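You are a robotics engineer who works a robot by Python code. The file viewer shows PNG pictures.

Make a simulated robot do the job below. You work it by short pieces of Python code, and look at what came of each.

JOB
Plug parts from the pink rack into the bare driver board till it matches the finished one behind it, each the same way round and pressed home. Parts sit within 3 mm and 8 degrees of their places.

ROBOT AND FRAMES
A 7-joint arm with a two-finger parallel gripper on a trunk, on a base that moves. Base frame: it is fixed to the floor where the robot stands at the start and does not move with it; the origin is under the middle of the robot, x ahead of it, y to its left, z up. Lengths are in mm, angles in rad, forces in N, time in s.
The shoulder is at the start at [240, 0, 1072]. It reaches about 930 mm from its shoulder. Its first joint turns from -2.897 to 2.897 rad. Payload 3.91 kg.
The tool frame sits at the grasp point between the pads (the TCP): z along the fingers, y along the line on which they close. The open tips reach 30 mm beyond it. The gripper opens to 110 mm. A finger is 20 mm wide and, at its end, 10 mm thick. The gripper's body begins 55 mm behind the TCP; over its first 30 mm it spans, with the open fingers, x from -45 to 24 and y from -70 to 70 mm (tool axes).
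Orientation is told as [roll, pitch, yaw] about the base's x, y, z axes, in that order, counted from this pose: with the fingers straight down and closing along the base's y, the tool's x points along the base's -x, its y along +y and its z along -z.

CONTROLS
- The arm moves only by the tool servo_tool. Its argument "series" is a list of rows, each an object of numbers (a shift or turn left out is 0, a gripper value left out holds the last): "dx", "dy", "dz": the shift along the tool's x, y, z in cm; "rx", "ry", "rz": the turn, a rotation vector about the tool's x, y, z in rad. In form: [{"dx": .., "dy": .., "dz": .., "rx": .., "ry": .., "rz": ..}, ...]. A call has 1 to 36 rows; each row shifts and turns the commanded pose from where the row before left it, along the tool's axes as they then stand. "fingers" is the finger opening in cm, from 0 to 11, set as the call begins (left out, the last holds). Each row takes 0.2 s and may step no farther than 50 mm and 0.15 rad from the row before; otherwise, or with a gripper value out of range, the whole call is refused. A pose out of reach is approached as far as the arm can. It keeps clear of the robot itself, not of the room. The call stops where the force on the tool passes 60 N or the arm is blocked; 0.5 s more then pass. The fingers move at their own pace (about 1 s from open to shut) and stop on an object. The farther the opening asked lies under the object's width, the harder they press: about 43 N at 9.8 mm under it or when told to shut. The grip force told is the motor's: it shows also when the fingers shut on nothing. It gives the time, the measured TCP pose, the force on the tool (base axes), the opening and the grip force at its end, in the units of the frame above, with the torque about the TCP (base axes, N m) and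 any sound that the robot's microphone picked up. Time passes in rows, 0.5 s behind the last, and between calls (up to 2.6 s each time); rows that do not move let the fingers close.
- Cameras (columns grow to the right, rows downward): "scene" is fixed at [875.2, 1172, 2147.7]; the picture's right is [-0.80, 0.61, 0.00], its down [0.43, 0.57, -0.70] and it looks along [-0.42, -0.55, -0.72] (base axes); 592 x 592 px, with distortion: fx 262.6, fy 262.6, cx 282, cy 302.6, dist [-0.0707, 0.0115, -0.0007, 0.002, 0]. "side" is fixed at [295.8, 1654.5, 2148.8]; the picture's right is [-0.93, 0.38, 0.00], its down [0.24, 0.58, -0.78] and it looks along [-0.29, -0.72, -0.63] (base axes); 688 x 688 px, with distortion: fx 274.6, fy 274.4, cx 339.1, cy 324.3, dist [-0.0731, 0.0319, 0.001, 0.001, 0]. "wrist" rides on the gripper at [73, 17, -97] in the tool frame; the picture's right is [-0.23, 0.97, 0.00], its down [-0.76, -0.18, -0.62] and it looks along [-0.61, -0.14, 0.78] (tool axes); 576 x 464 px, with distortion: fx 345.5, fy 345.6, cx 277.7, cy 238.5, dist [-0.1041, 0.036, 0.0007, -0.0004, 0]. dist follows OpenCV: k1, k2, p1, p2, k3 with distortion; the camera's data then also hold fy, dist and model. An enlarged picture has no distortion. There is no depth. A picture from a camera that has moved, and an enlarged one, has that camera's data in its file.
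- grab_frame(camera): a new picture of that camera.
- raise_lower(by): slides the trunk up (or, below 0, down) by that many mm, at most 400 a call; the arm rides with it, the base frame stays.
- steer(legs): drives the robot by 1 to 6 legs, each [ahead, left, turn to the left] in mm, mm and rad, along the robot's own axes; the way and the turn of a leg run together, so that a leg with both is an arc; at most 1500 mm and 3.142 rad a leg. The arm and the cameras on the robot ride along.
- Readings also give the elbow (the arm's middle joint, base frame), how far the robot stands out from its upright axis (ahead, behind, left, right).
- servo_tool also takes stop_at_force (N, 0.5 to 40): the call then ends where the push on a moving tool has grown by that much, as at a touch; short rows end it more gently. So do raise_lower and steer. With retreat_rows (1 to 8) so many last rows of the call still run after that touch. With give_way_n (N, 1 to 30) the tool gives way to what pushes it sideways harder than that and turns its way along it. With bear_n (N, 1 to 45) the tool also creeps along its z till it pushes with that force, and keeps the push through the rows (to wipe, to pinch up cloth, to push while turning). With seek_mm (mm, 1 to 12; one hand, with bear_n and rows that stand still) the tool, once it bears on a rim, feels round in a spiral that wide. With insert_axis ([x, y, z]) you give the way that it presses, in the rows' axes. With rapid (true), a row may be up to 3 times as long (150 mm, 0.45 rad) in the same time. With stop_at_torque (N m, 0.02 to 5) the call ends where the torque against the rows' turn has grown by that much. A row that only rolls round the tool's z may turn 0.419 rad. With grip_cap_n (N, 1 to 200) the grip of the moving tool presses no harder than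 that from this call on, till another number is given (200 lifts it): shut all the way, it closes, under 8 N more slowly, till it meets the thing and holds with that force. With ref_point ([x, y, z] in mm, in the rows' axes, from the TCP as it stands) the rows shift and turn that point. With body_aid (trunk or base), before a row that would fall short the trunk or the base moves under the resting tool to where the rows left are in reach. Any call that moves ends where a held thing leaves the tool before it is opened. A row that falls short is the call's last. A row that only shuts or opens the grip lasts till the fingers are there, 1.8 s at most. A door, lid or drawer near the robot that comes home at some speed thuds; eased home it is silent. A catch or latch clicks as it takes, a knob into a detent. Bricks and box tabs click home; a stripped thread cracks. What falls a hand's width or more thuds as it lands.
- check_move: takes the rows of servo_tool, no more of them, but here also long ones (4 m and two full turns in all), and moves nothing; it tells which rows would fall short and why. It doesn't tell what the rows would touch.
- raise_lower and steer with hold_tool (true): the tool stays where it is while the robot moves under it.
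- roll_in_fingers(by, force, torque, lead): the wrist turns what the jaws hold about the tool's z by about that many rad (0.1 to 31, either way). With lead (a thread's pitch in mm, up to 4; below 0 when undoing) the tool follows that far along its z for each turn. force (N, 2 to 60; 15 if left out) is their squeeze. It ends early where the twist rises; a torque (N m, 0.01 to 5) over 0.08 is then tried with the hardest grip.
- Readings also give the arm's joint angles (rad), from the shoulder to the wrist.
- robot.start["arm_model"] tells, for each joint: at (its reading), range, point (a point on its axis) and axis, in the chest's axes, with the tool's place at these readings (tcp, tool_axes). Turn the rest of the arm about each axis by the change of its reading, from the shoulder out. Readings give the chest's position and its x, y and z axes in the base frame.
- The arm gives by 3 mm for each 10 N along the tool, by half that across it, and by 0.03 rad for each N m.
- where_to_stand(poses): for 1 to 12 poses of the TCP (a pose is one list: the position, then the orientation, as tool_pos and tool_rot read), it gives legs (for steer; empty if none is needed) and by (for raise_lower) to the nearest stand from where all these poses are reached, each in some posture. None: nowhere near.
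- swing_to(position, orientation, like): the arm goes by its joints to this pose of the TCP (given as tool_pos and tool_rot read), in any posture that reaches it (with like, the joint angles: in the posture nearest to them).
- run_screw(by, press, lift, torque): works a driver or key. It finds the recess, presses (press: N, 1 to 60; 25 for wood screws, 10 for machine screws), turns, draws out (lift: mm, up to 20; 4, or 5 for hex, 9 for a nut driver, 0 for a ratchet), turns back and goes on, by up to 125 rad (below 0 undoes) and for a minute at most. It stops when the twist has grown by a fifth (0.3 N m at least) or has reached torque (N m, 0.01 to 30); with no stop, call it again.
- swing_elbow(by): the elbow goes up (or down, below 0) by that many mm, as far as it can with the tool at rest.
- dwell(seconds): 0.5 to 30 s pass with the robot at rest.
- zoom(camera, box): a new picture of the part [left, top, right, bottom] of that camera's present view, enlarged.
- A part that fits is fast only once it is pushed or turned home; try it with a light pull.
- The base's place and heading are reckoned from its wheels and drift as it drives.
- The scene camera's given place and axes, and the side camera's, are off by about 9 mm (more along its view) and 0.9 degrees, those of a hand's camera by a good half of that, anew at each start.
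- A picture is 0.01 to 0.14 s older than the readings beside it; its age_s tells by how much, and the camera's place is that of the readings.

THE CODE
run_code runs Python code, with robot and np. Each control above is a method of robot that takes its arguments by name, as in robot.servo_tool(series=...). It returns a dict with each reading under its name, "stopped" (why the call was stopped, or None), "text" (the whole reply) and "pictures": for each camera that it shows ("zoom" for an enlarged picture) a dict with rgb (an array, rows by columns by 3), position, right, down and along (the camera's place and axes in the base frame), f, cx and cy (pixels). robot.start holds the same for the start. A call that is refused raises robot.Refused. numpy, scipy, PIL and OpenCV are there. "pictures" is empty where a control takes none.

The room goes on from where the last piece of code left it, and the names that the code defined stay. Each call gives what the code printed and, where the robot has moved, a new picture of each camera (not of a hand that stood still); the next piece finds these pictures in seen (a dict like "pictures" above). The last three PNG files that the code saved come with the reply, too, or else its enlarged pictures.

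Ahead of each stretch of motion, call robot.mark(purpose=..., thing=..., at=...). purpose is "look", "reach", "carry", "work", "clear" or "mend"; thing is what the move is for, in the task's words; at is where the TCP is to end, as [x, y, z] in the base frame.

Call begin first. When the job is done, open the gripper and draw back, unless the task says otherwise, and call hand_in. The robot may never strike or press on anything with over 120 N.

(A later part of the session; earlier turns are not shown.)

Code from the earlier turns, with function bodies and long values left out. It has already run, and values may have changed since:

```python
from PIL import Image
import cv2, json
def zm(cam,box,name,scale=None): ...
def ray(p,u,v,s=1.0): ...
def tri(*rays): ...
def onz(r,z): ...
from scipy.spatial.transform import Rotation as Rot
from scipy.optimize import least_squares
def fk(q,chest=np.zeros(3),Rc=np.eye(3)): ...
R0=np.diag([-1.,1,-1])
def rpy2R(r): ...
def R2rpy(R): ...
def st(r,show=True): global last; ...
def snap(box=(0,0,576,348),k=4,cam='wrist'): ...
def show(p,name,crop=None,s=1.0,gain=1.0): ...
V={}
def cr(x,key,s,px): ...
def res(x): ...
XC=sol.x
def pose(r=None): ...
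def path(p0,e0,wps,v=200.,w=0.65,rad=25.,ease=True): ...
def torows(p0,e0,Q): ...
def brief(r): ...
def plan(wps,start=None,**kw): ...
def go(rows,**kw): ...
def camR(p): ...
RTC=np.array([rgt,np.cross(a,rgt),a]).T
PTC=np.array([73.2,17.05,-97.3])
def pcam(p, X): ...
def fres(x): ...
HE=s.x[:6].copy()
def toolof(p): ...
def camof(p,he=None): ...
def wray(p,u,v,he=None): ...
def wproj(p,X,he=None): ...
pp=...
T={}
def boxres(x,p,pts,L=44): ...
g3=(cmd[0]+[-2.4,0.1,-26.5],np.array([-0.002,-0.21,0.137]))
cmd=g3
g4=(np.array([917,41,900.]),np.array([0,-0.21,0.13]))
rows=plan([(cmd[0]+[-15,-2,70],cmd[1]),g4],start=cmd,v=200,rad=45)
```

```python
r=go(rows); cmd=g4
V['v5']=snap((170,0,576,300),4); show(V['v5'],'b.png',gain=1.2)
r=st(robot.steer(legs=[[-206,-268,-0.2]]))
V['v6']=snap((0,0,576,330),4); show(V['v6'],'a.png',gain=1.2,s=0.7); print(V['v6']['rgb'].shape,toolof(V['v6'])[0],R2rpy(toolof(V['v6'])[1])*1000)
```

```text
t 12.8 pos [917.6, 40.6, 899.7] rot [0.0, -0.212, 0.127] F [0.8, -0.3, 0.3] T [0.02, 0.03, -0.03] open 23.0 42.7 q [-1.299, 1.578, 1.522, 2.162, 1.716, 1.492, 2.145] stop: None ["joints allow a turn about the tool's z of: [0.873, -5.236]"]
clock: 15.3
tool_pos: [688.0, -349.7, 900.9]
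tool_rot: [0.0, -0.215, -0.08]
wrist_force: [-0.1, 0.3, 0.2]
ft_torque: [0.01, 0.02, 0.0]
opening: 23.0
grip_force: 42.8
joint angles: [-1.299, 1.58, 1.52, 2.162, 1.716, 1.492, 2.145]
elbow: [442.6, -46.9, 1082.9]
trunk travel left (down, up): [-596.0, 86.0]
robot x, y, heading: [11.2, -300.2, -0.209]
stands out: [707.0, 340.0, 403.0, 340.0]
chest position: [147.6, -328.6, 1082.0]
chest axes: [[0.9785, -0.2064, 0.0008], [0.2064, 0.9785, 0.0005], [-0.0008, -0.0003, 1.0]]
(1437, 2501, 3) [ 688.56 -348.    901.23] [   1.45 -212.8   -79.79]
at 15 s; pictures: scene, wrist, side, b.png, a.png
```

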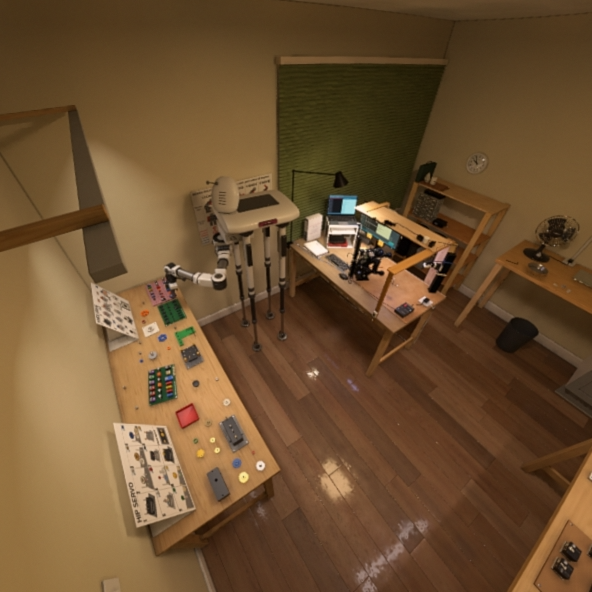

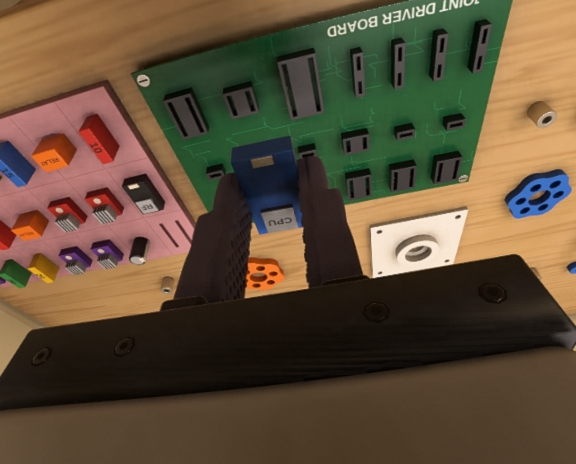

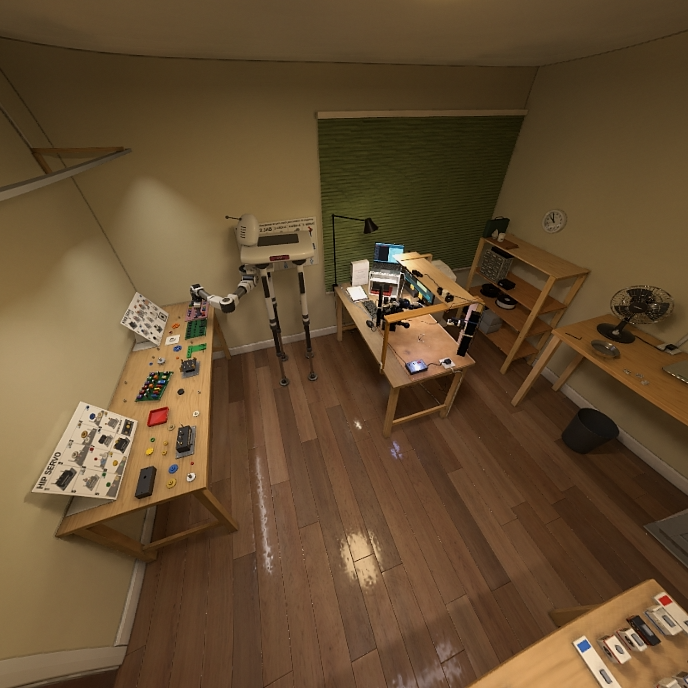

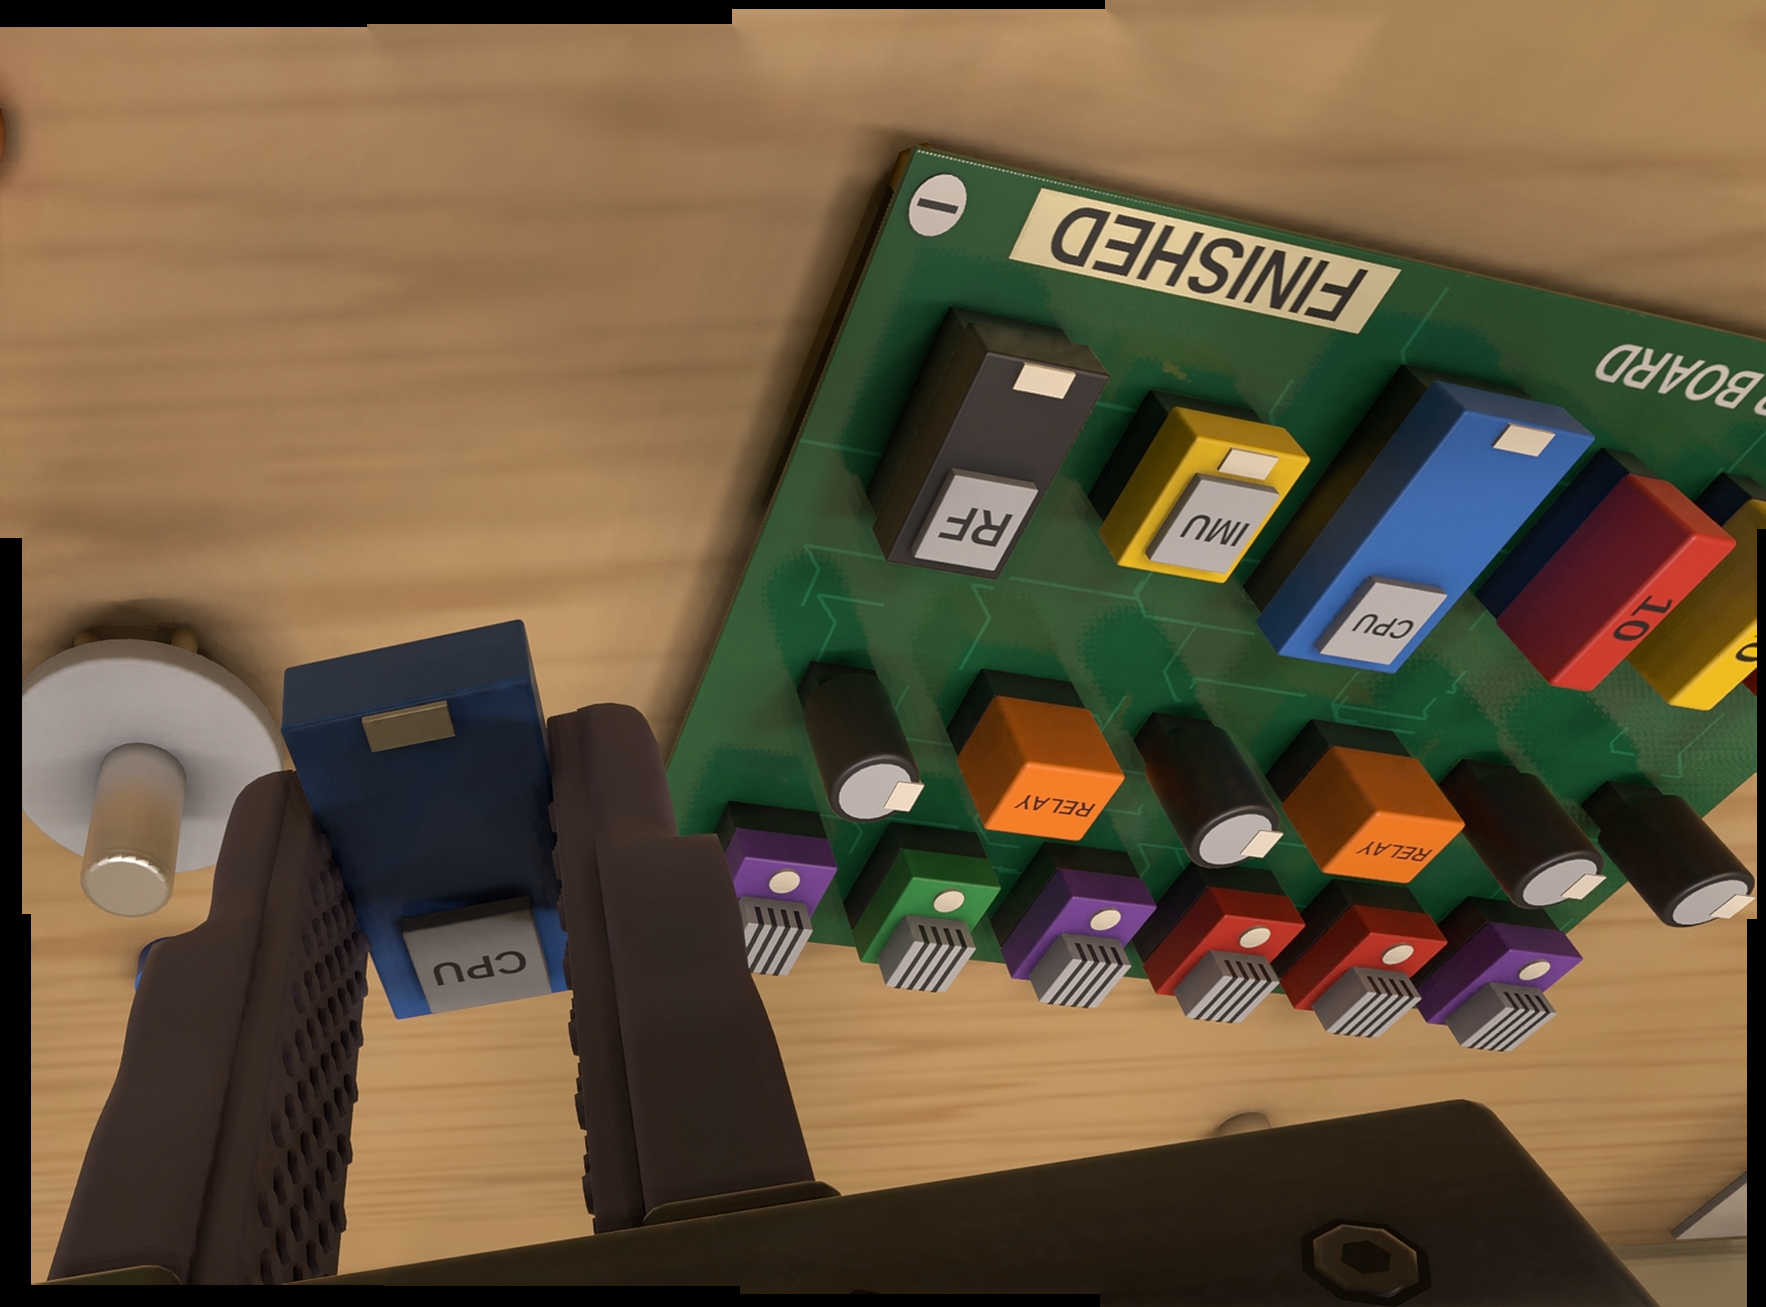

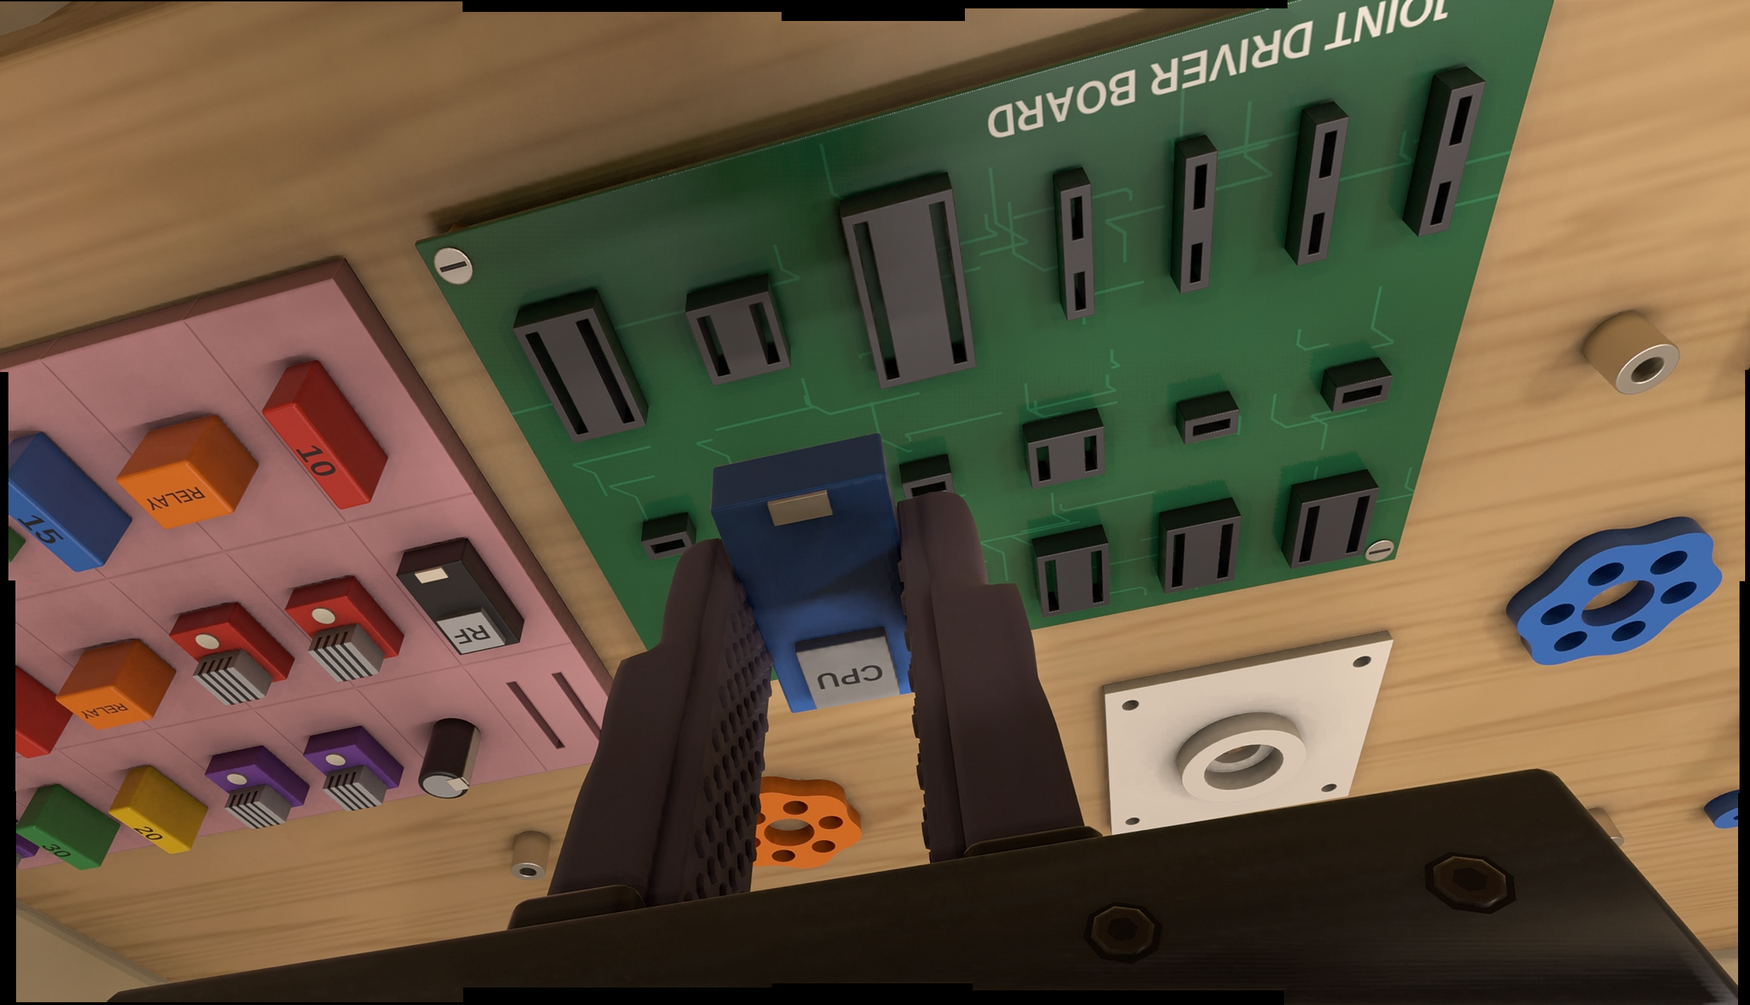

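```python
def Rz(a): return Rot.from_euler('z',a).as_matrix()
def ortho(p,org,yaw,xr,yr,z,s=6,grid=10):
    xs=np.arange(xr[0],xr[1],1/s);ys=np.arange(yr[0],yr[1],1/s)
    X,Y=np.meshgrid(xs,ys,indexing='ij');P=np.stack([X,Y,0*X],-1)@Rz(yaw).T+[org[0],org[1],z]
    uv=wproj(p,P).astype(np.float32);im=cv2.remap(p['rgb'],uv[...,0],uv[...,1],cv2.INTER_CUBIC)
    im=(255*(im/255.)**(1/1.4)).astype(np.uint8).copy()
    if grid:
        for x in np.arange(np.ceil(xr[0]/grid)*grid,xr[1],grid):
            r_=int(round((x-xr[0])*s));im[r_,::4]=(255,255,0);cv2.putText(im,str(int(x)),(2,r_-2),0,0.4,(255,255,255),1)
        for y in np.arange(np.ceil(yr[0]/grid)*grid,yr[1],grid):
            c=int(round((y-yr[0])*s));im[::4,c]=(255,255,0);cv2.putText(im,str(int(y)),(c+2,12),0,0.4,(255,255,255),1)
    return im
A1=tri(wray(V['v1'],1243.5,260),wray(V['v6'],453/.7,266/.7));print(A1)
for z in (768,772,776):
    A=onz(wray(V['v6'],453.3/.7,266/.7),z);C=onz(wray(V['v6'],1379/.7,551/.7),z);e1=onz(wray(V['v6'],416/.7,242/.7),z);e2=onz(wray(V['v6'],1200/.7,21/.7),z);e3=onz(wray(V['v6'],1394/.7,559/.7),z);e4=onz(wray(V['v6'],1552/.7,5/.7),z)
    a1=onz(wray(V['v1'],1243.5,260),z);b1=onz(wray(V['v1'],1262.5,616),z);d1=onz(wray(V['v1'],2028.5,151),z)
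    print(z,A,C,np.linalg.norm(A-C),'v1',a1,np.linalg.norm(a1-b1),np.linalg.norm(a1-d1),np.linalg.norm(b1-d1),np.arctan2(*(e3-e4)[1::-1]),np.arctan2(*(e2-e1)[1::-1])-np.pi/2)
A=onz(wray(V['v6'],453.3/.7,266/.7),772);C=onz(wray(V['v6'],1379/.7,551/.7),772);B0=(A+C)/2;print(B0)
Image.fromarray(ortho(V['v6'],B0,-0.076,(-85,85),(-120,120),780,s=7)).save('a.png')
```

```text
(array([ 665.7 , -420.22,  777.77]), [0.3696949678037408, 0.36969496780376393])
768 [ 669.36 -424.98  768.  ] [ 830.12 -214.21  768.  ] 265.0782606661419 v1 [ 670.73 -419.48  768.  ] 144.7664315626452 219.53507302644078 263.42343903742113 -0.07894274536620333 -0.06770296976520385
772 [ 668.02 -423.09  772.  ] [ 825.85 -216.16  772.  ] 260.24199026127695 v1 [ 668.51 -419.73  772.  ] 143.20282387307634 217.16389674884056 260.57822892589525 -0.07894274536620292 -0.06770296976520473
776 [ 666.68 -421.19  776.  ] [ 821.57 -218.12  776.  ] 255.40571985641216 v1 [ 666.29 -419.99  776.  ] 141.63921618350759 214.7927204712404 257.7330188143694 -0.07894274536620298 -0.06770296976520385
[ 746.93 -319.62  772.  ]
at 15 s; pictures: a.png
```

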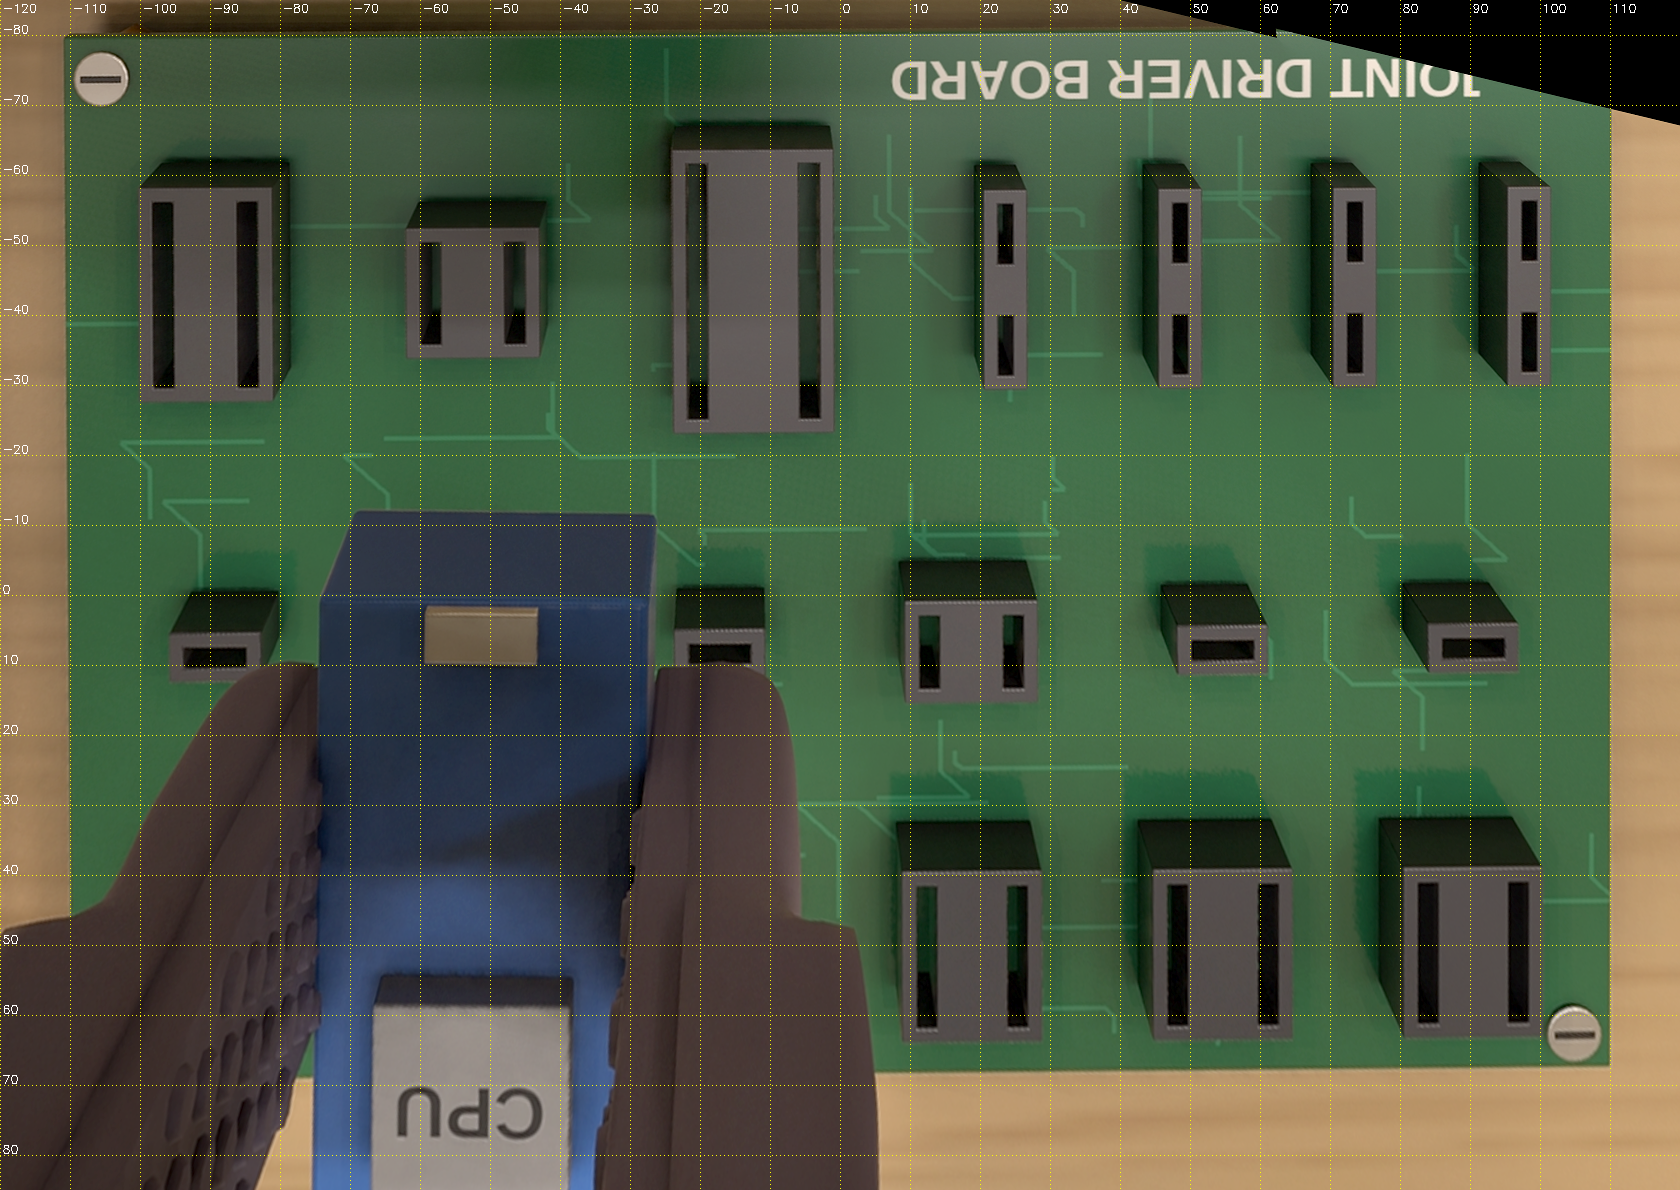

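```python
from scipy.ndimage import map_coordinates, gaussian_filter1d
def rect(cx,cy,lx,ly,z=0,pol=1):
    c=[(cx-lx/2,cy-ly/2),(cx+lx/2,cy-ly/2),(cx+lx/2,cy+ly/2),(cx-lx/2,cy+ly/2)]
    if pol<0: c=c[::-1]
    return [[(*c[i],z),(*c[(i+1)%4],z)] for i in range(4)]   # bright side on the left seen from above
SOCK={'RF':('rf',-43.2,-91),'IMU':('imu',-43.2,-53),'CPU':('cpu',-43.2,-13),'F1':('fuse',-43.8,23),'F2':('fuse',-43.8,48),'F3':('fuse',-43.8,73),'F4':('fuse',-43.8,98)}
for i,y in enumerate([-90,-54,-18,18,54,90]):
    SOCK['M%d'%(i+1)]=('relay' if i in(1,3) else 'cap',8.3,y); SOCK['D%d'%(i+1)]=('drv',51.5,y)
# outer lx, ly, slot lx, ly, slot offset
SD={'rf':[30.5,19,26.5,3,6],'imu':[18.5,19,14.5,3,6],'cpu':[40.5,23,36.5,3,8],'fuse':[28.4,6.2,8.4,2.2,8],'cap':[7,13,3,9,0],'relay':[14.4,19,10.4,3,6],'drv':[24.4,20,20.4,3,6.5]}
def socksegs(n,SOCK=None,SD=None):
    SOCK=SOCK or globals()['SOCK'];SD=SD or globals()['SD']
    t,x,y=SOCK[n];a,b,c,d,o=SD[t];s=rect(x,y,a,b)
    if t=='cap': s+=rect(x,y,c,d,pol=-1)
    elif t=='fuse': s+=rect(x-o,y,c,d,pol=-1)+rect(x+o,y,c,d,pol=-1)
    else: s+=rect(x,y-o,c,d,pol=-1)+rect(x,y+o,c,d,pol=-1)
    return s
def sample_ts(segs,step=1.5,marg=0.6):
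    idx=[];ts=[]
    for i,(a,b) in enumerate(np.array(segs,float)):
        L=np.linalg.norm(b-a);n=max(1,int((L-2*marg)/step))
        for t in (marg+(np.arange(n)+0.5)/n*(L-2*marg))/L: idx.append(i);ts.append(t)
    return np.array(idx),np.array(ts)
def segpts(segs,idx,ts):
    S=np.array(segs,float);a=S[idx,0];b=S[idx,1];return a+(b-a)*ts[:,None],(b-a)/np.linalg.norm(b-a,axis=1)[:,None]
def chan(p,kind):
    if ('_'+kind) not in p:
        a=p['rgb'].astype(np.float32)
        if kind=='grey': c=np.sqrt((a[...,0]+a[...,2])/2+2)[...,None]*16
        else: c=np.sqrt(a+2)*16
        p['_'+kind]=cv2.GaussianBlur(c,(0,0),0.9).reshape(c.shape)
    return p['_'+kind]
def search(p,uv,nrm,rng,kind='grey',thr=2.0,mask=None):
    C=chan(p,kind);d=np.arange(-rng-1,rng+1.01,0.5);tan=np.stack([-nrm[:,1],nrm[:,0]],1)
    prof=0
    for k in (-2,0,2):
        P=uv[:,None,:]+k*tan[:,None,:]+d[None,:,None]*nrm[:,None,:]
        prof=prof+np.stack([map_coordinates(C[...,c],[P[...,1],P[...,0]],order=1,mode='nearest') for c in range(C.shape[2])],-1)/3
    g=(prof[:,2:]-prof[:,:-2]);d=d[1:-1]
    g=g[...,0] if kind=='grey' else np.linalg.norm(g,axis=-1)/1.5
    w=g*(1-0.5*(d/(rng+1))**2);j=np.clip(np.argmax(w,1),1,len(d)-2);i=np.arange(len(uv))
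    a,b,c=g[i,j-1],g[i,j],g[i,j+1];den=a-2*b+c
    off=d[j]+0.5*np.clip(0.5*(a-c)/np.where(abs(den)<1e-6,-1e-6,den),-1,1)
    H,W=C.shape[:2];ok=(b>thr)&(b>=a)&(b>=c)&(uv[:,0]>rng+4)&(uv[:,0]<W-rng-4)&(uv[:,1]>rng+4)&(uv[:,1]<H-rng-4)
    ui=np.clip(uv.round().astype(int),0,[W-1,H-1])
    if '_valid' not in p: p['_valid']=cv2.erode((p['rgb'].max(-1)>0).astype(np.uint8)|cv2.morphologyEx((p['rgb'].max(-1)>0).astype(np.uint8),cv2.MORPH_CLOSE,np.ones((5,5))),np.ones((15,15)))>0
    ok&=p['_valid'][ui[:,1],ui[:,0]]
    if mask is not None: ok&=~mask[ui[:,1],ui[:,0]]
    return uv+off[:,None]*nrm,ok
def T4(R,t): M=np.eye(4);M[:3,:3]=R;M[:3,3]=t;return M
def ap(M,X): return np.asarray(X,float)@M[:3,:3].T+M[:3,3]
def dT(x): return T4(Rot.from_rotvec(x[:3]).as_matrix(),x[3:6])
inv=np.linalg.inv
def Tcam(p,he=None): o,R=camof(p,he);return T4(R,o)
def Ttc(he=None):
    he=HE if he is None else he; return T4(RTC@Rot.from_rotvec(he[:3]).as_matrix(),PTC+he[3:6])
def match(p,M,segs,idx,ts,rng,kind,mask=None,thr=2.0):
    X,D=segpts(segs,idx,ts);uv=pcam(p,ap(M,X));t=pcam(p,ap(M,X+0.1*D))-uv;t/=np.linalg.norm(t,axis=1)[:,None]
    nrm=np.stack([t[:,1],-t[:,0]],1)
    q,ok=search(p,uv,nrm,rng,kind,thr,mask);return X,q,nrm,ok
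def boxmask(p,boxes,grow=6):
    m=np.zeros(p['rgb'].shape[:2],np.uint8)
    for M,lo,hi in boxes:
        c=np.array([[x,y,z] for x in(lo[0],hi[0]) for y in(lo[1],hi[1]) for z in (lo[2],hi[2])],float);Xc=ap(M,c)
        if (Xc[:,2]<5).any(): continue
        cv2.fillConvexPoly(m,cv2.convexHull(np.clip(pcam(p,Xc),-2e4,2e4).astype(np.int32)),1)
    return cv2.dilate(m,np.ones((2*grow+1,2*grow+1)))>0 if grow else m>0
def handboxes(p):
    M=inv(Ttc());h=p['opening']/2
    return [(M,(-10.5,h,10),(10.5,h+11,30.3)),(M,(-10.5,-h-11,10),(10.5,-h,30.3)),(M,(-11,h,-55),(11,h+17,13)),(M,(-11,-h-17,-55),(11,-h,13)),(M,(-24,-60,-62),(22,60,-52))]
def fitpose(p,M0,segs,kind='grey',mask=None,rngs=(14,8,4,3),sig=(0.02,0.02,0.02,5,5,5),piv=(0,0,0),step=1.5,thr=2.0,verbose=True):
    idx,ts=sample_ts(segs,step);x=np.zeros(6);Pv=T4(np.eye(3),piv);mk=lambda x:M0@Pv@dT(x)@inv(Pv)
    for rng in rngs:
        X,q,nrm,ok=match(p,mk(x),segs,idx,ts,rng,kind,mask,thr);X,q,nrm=X[ok],q[ok],nrm[ok];sc=max(0.6,rng/5)
        def f(x):
            e=((pcam(p,ap(mk(x),X))-q)*nrm).sum(1);return np.r_[np.sign(e)*sc*np.sqrt(np.log1p((e/sc)**2))/(2*sc),x/np.array(sig)]
        x=least_squares(f,x,x_scale=[.01,.01,.01,1,1,1]).x
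    e=((pcam(p,ap(mk(x),X))-q)*nrm).sum(1)
    if verbose: print('  fit n',len(idx),ok.sum(),'inl',(abs(e)<1.2).sum(),'med',np.median(abs(e)).round(2),'x',x*[1e3,1e3,1e3,1,1,1])
    return mk(x)
def draw(p,items,gain=1.4):
    im=(255*(p['rgb']/255.)**(1/gain)).astype(np.uint8).copy()
    for M,segs,col in items:
        for a,b in np.array(segs,float):
            Xc=ap(M,[a,b])
            if (Xc[:,2]<5).any(): continue
            u=np.clip(pcam(p,Xc),-2e4,2e4);cv2.line(im,tuple(int(v) for v in (u[0]*16).round()),tuple(int(v) for v in (u[1]*16).round()),col,1,cv2.LINE_AA,4)
    return im
allsock=lambda names=None,**k:sum([socksegs(n,**k) for n in (names or SOCK)],[])
TB=T4(Rz(-0.0735),[746.97,-319.1,779.6])
p=V['v6'];m6=boxmask(p,handboxes(p)+[(inv(Ttc()),(-24,-13,15),(26,13,38))])
p['MB']=fitpose(p,inv(Tcam(p))@TB,allsock(),mask=m6)
print(Tcam(p)@p['MB'],Rot.from_matrix((Tcam(p)@p['MB'])[:3,:3]).as_rotvec()*1e3)
show(draw(p,[(p['MB'],allsock(),(255,255,0))]),'a.png',(600,0,2250,950))
p=V['v1'];m1=boxmask(p,handboxes(p))
p['MB']=fitpose(p,inv(Tcam(p))@T4(Rz(-0.0735),[747.5,-316.5,779.6]),allsock(),mask=m1,rngs=(7,5,3,2))
print(Tcam(p)@p['MB'],Rot.from_matrix((Tcam(p)@p['MB'])[:3,:3]).as_rotvec()*1e3)
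show(draw(p,[(p['MB'],allsock(),(255,255,0))]),'b.png',(1200,100,2100,650),s=1.6)
```

```text
fit n 1528 969 inl 878 med 0.42 x [-6.31 -1.45 -1.59 -0.26  0.09  0.65]
[[   1.      0.08   -0.    746.71]
 [  -0.08    1.      0.01 -319.  ]
 [   0.     -0.01    1.    780.25]
 [   0.      0.      0.      1.  ]] [ -6.36  -1.22 -75.09]
  fit n 1528 675 inl 663 med 0.27 x [-5.49 -5.26 -0.59 -0.02  0.24 -0.56]
[[   1.      0.07   -0.    747.49]
 [  -0.07    1.      0.01 -316.25]
 [   0.01   -0.01    1.    779.04]
 [   0.      0.      0.      1.  ]] [ -5.68  -5.06 -74.09]
at 15 s; pictures: a.png, b.png
```

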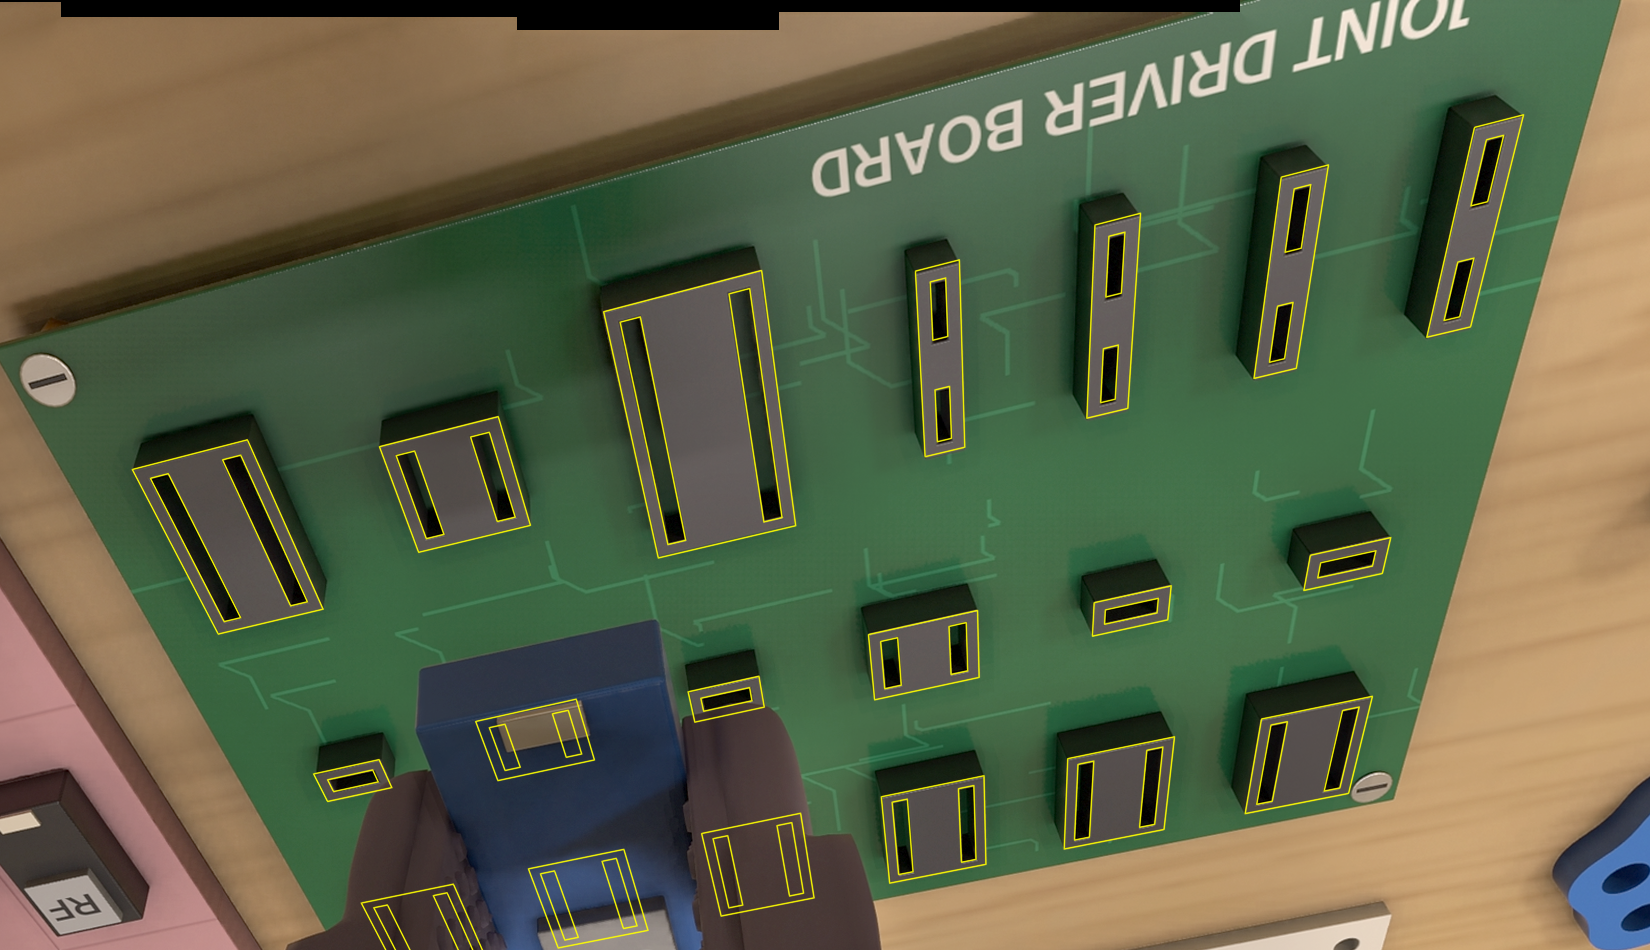

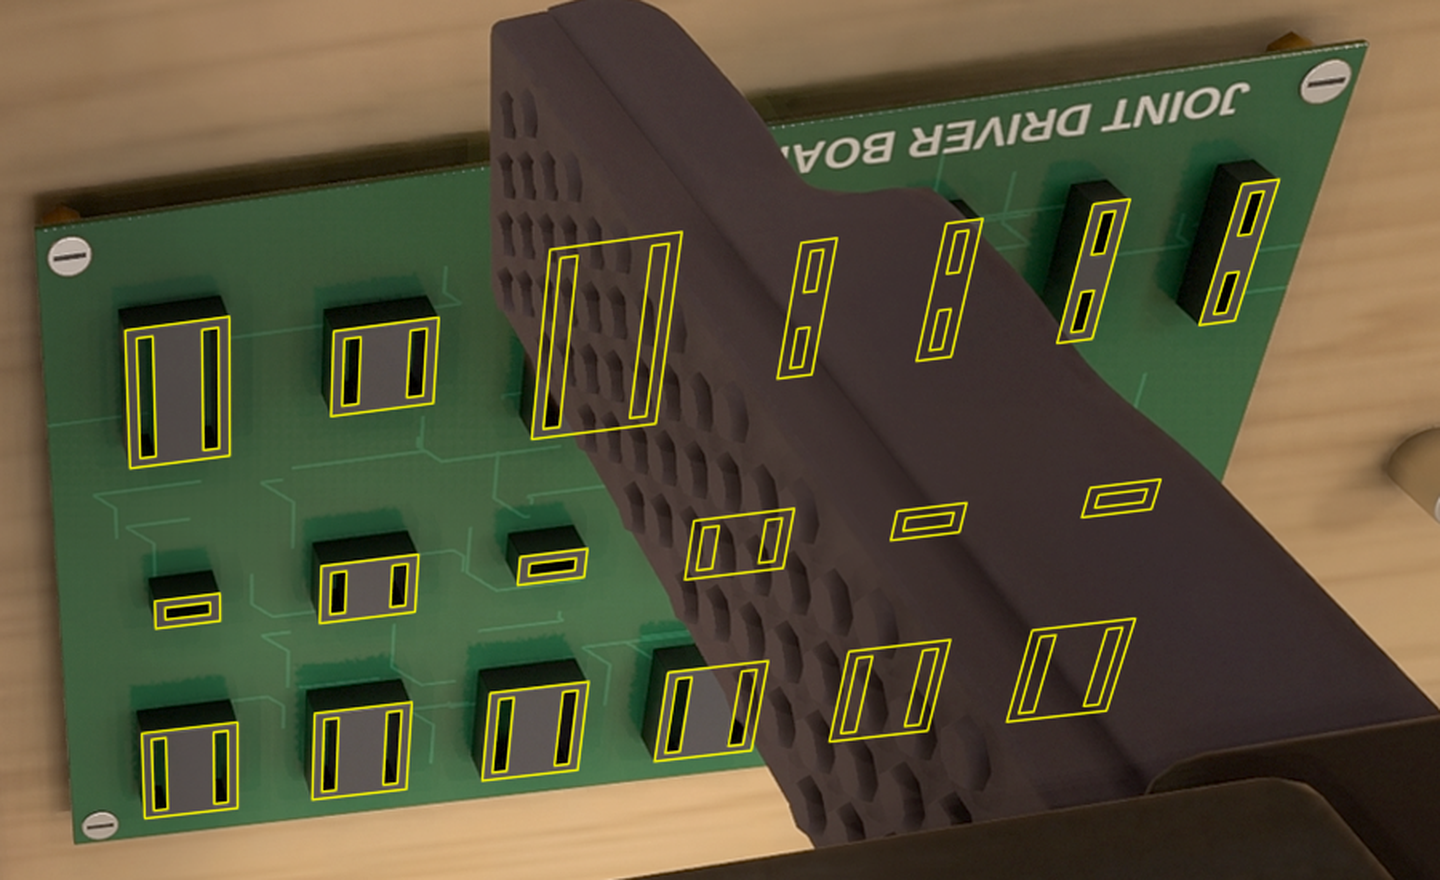

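```python
def refine_board(views):
    global SOCK,SD
    names=list(SOCK);types=list(SD)
    def unpack(x):
        S={n:(SOCK[n][0],SOCK[n][1]+x[2*i],SOCK[n][2]+x[2*i+1]) for i,n in enumerate(names)};k=2*len(names)
        D={t:list(np.array(SD[t])+x[k+5*i:k+5*i+5]) for i,t in enumerate(types)};return S,D
    nm=2*len(names)+5*len(types);idx,ts=sample_ts(allsock());ms=[]
    for p,m in views:
        X,q,nrm,ok=match(p,p['MB'],allsock(),idx,ts,4,'grey',m);ms.append((q[ok],nrm[ok],ok))
    def f(x):
        S,D=unpack(x);X,_=segpts(allsock(SOCK=S,SD=D),idx,ts);o=[x[:nm]/np.r_[[0.5,0.05]*len(names),[0.5]*(5*len(types))]]
        for j,((p,m),(q,nrm,ok)) in enumerate(zip(views,ms)):
            e=((pcam(p,ap(p['MB']@dT(x[nm+6*j:nm+6*j+6]),X[ok]))-q)*nrm).sum(1);o.append(np.sign(e)*np.sqrt(np.log1p((e/0.6)**2))/2)
        return np.concatenate(o)
    x=least_squares(f,np.zeros(nm+6*len(views)),x_scale='jac',max_nfev=30).x
    for j,(p,m) in enumerate(views): p['MB']=p['MB']@dT(x[nm+6*j:nm+6*j+6])
    return unpack(x)
S_,D_=refine_board([(V['v6'],m6),(V['v1'],m1)])
for n in S_: print(n,np.round(S_[n][1:],2))
for t in D_: print(t,np.round(D_[t],2))
for k in('v1','v6'):
    M=Tcam(V[k])@V[k]['MB'];print(M[:3,3],Rot.from_matrix(M[:3,:3]).as_rotvec()*1e3)
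# CPU in the hand (origin: middle of the body's underside)
def cpusegs(L=44,W=24,H=10): 
    a=L/2;b=W/2
    return [[(-a,-b,0),(-a,b,0)],[(-a,-b,0),(-a,-b,H)],[(-a,b,0),(-a,b,H)],[(-a,-b,H),(-a,b,H)],[(-a,-b,H),(-a+8,-b,H)],[(-a,b,H),(-a+8,b,H)],[(a,-b,H),(a,-8,H)],[(a,8,H),(a,b-1,H)],[(a-6,-b,H),(a,-b,H)]]
for k in ('v4','v5','v6'):
    p=V[k];Tt=T4(rpy2R([0,-0.2075,0.136]),[1186.3,-90.3,795.4]);M0=inv(Ttc())@inv(Tt)@T4(Rz(0.136),[1192,-89.5,764.7])
    M=fitpose(p,M0,cpusegs(),'rgb',rngs=(16,8,4,3),step=0.7,sig=(0.01,0.02,0.01,3,3,3),piv=(0,0,5));p['MP']=M
    X=Ttc()@M;print(k,X[:3,3],Rot.from_matrix(R0@X[:3,:3]).as_rotvec()*1e3)
show(draw(V['v5'],[(V['v5']['MP'],cpusegs(),(255,255,0))],1.8),'a.png',(230,580,680,1060),s=2)
```

```text
RF [-43.77 -91.01]
IMU [-43.8 -53. ]
CPU [-43.8  -13.01]
F1 [-43.82  23.  ]
F2 [-43.81  48.  ]
F3 [-43.83  73.  ]
F4 [-43.84  98.01]
M1 [  8.16 -90.  ]
D1 [ 51.9  -89.96]
M2 [  8.05 -54.  ]
D2 [ 51.9  -53.99]
M3 [  8.16 -18.  ]
D3 [ 51.91 -18.02]
M4 [ 8.12 18.01]
D4 [52.03 18.  ]
M5 [ 8.18 54.01]
D5 [52.04 53.99]
M6 [ 8.17 90.01]
D6 [52.05 89.97]
rf [30.55 18.93 26.53  2.99  5.99]
imu [18.55 18.91 14.53  3.04  6.01]
cpu [40.46 22.83 36.61  3.14  8.01]
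fuse [28.48  6.1   8.53  2.19  8.01]
cap [ 7.28 13.    2.79  8.95 -0.  ]
relay [14.75 18.95 10.4   2.93  6.  ]
drv [25.   20.13 20.19  2.9   6.5 ]
[ 747.72 -316.23  778.85] [ -6.45   3.43 -71.93]
[ 747.15 -318.94  779.92] [ -4.87   5.47 -72.34]
  fit n 118 105 inl 92 med 0.24 x [ -3.72  29.44 -12.85  -1.81   0.23   1.64]
v4 [ 2.27  0.23 29.22] [ -5.04 236.94 -12.42]
  fit n 118 105 inl 99 med 0.23 x [ -2.44  18.76 -12.32  -1.    -0.08   0.74]
v5 [ 1.61 -0.07 30.27] [ -3.71 226.25 -12.03]
  fit n 118 114 inl 113 med 0.19 x [ -1.49  18.53 -11.83  -0.9   -0.11   0.67]
v6 [ 1.52 -0.1  30.37] [ -2.71 226.03 -11.63]
at 15 s; pictures: a.png
```

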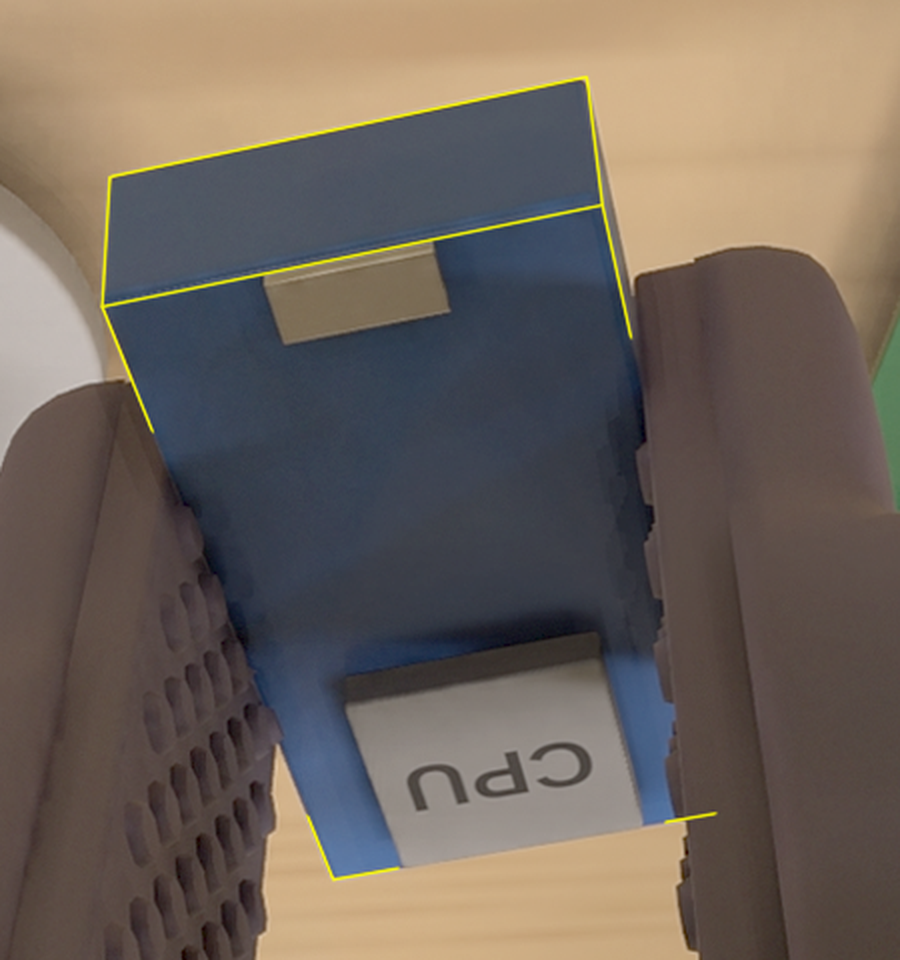

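```python
SOCK={n:(t,{-43.2:-44,-43.8:-44,8.3:8,51.5:52}[x],y) for n,(t,x,y) in SOCK.items()}
SD={'rf':[30.5,19,26.5,3,6],'imu':[18.5,19,14.5,3,6],'cpu':[40.5,23,36.5,3,8],'fuse':[28.5,6.2,8.5,2.2,8],'cap':[7,13,3,9,0],'relay':[14.5,19,10.5,3,6],'drv':[24.5,20,20.5,3,6.5]}
for k,m in (('v1',m1),('v6',m6)): V[k]['MB']=fitpose(V[k],V[k]['MB'],allsock(),mask=m,rngs=(4,3))
def rbox(c,size,cam,r=0.5,inner=False):
    """silhouette edges of a rounded box with centre c seen from cam (both in the part's frame)"""
    c=np.array(c,float);h=np.array(size)/2.;out=[];cam=np.array(cam)-c
    for ax in range(3):
        i,j=[a for a in range(3) if a!=ax]
        for si in(-1,1):
            for sj in(-1,1):
                vi=si*cam[i]>h[i];vj=sj*cam[j]>h[j];q=np.zeros(3);q[i]=si*(h[i]-r);q[j]=sj*(h[j]-r)
                if vi!=vj:
                    d=cam-q;n=np.zeros(3);n[i]=-d[j];n[j]=d[i];n/=np.linalg.norm(n)
                    if n[i]*si+n[j]*sj<0:n=-n
                elif vi and inner: n=np.zeros(3);n[i]=si*.707;n[j]=sj*.707
                else: continue
                a=q+r*n;b=a.copy();a[ax]=-h[ax]+r;b[ax]=h[ax]-r;out.append([a+c,b+c])
    return out
def fingermask(p,grow=8): return boxmask(p,handboxes(p)[:2]+[(M,lo,hi) for M,lo,hi in handboxes(p)[2:]],grow)
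def heres(x):
    he=x[:6];o=[fres(x)]
    for k in('v1','v6'):
        M=Tcam(V[k],he)@V[k]['MB'];o.append(M[:2,2]/0.002)
    X=Ttc(he)@V['v6']['MP'];o.append([X[1,0]/0.004,X[1,2]/0.005,X[1,3]/0.15])
    return np.concatenate(o)
for it in range(2):
    s=least_squares(heres,np.r_[HE,0.7,-0.2]);HE=s.x[:6].copy();print(s.x*[1e3,1e3,1e3,1,1,1,1,1],s.fun[-7:],s.cost)
    for k in ('v4','v5','v6'):
        p=V[k];X=Ttc()@p['MP'];M0=inv(Ttc())@T4(R0@Rot.from_rotvec([0,0.208,0]).as_matrix(),X[:3,3])
        sg=rbox((0,0,5),(44,24,10),inv(M0)[:3,3],0.5)
        p['MP']=fitpose(p,M0,sg,'rgb',mask=fingermask(p),rngs=(8,4,3),step=0.7,sig=(0.005,0.004,0.01,3,3,3),piv=(0,0,5));X=Ttc()@p['MP'];print(k,X[:3,3],Rot.from_matrix(R0@X[:3,:3]).as_rotvec()*1e3)
for k in('v1','v6'):
    M=Tcam(V[k])@V[k]['MB'];print(M[:3,3],Rot.from_matrix(M[:3,:3]).as_rotvec()*1e3)
im=draw(V['v5'],[(V['v5']['MP'],sg,(255,255,0))],1.8);im[fingermask(V['v5'])]//=2
show(im,'a.png',(230,580,680,1060),s=2)
```

```text
fit n 1528 731 inl 715 med 0.29 x [ 0.8   2.18  0.67  0.24  0.05 -0.19]
  fit n 1528 999 inl 961 med 0.29 x [ 0.31  2.49  0.54  0.16  0.02 -0.07]
[-5.32  6.08 -4.45  2.25  1.31 -6.62  0.84 -0.19] [-0.3   0.09  0.71  0.21 -1.78 -0.58 -0.73] 13.809875503445447
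  fit n 202 88 inl 85 med 0.26 x [ 4.56 -0.52 -3.12  0.13 -0.13 -0.03]
v4 [ 2.3   0.1  29.03] [  4.22 207.48  -3.58]
  fit n 202 86 inl 86 med 0.07 x [ 0.93 -1.37 -6.01 -0.44  0.05  0.59]
v5 [ 2.06 -0.03 29.36] [  0.31 206.63  -6.08]
  fit n 202 81 inl 79 med 0.09 x [-0.27 -0.21 -5.77 -0.55  0.1   0.72]
v6 [ 2.06 -0.01 29.3 ] [ -0.87 207.79  -5.72]
[-5.29  6.07 -4.22  2.18  1.28 -6.52  0.8  -0.2 ] [-0.3   0.02  0.7   0.12 -1.48  0.02 -0.3 ] 12.757346225070807
  fit n 202 87 inl 85 med 0.27 x [ 4.52 -0.62 -3.36  0.   -0.02 -0.01]
v4 [ 2.24  0.07 29.15] [  4.15 207.38  -3.81]
  fit n 202 89 inl 89 med 0.07 x [ 1.23 -1.37 -6.16 -0.01 -0.01  0.  ]
v5 [ 2.   -0.06 29.47] [  0.59 206.63  -6.27]
  fit n 202 81 inl 79 med 0.08 x [-0.2  -0.23 -6.04  0.   -0.   -0.01]
v6 [ 2.   -0.05 29.42] [ -0.82 207.77  -5.99]
[ 748.79 -314.3   780.93] [ -0.02  -0.59 -67.79]
[ 747.68 -318.37  780.45] [ -0.28   1.39 -67.28]
at 15 s; pictures: a.png
```

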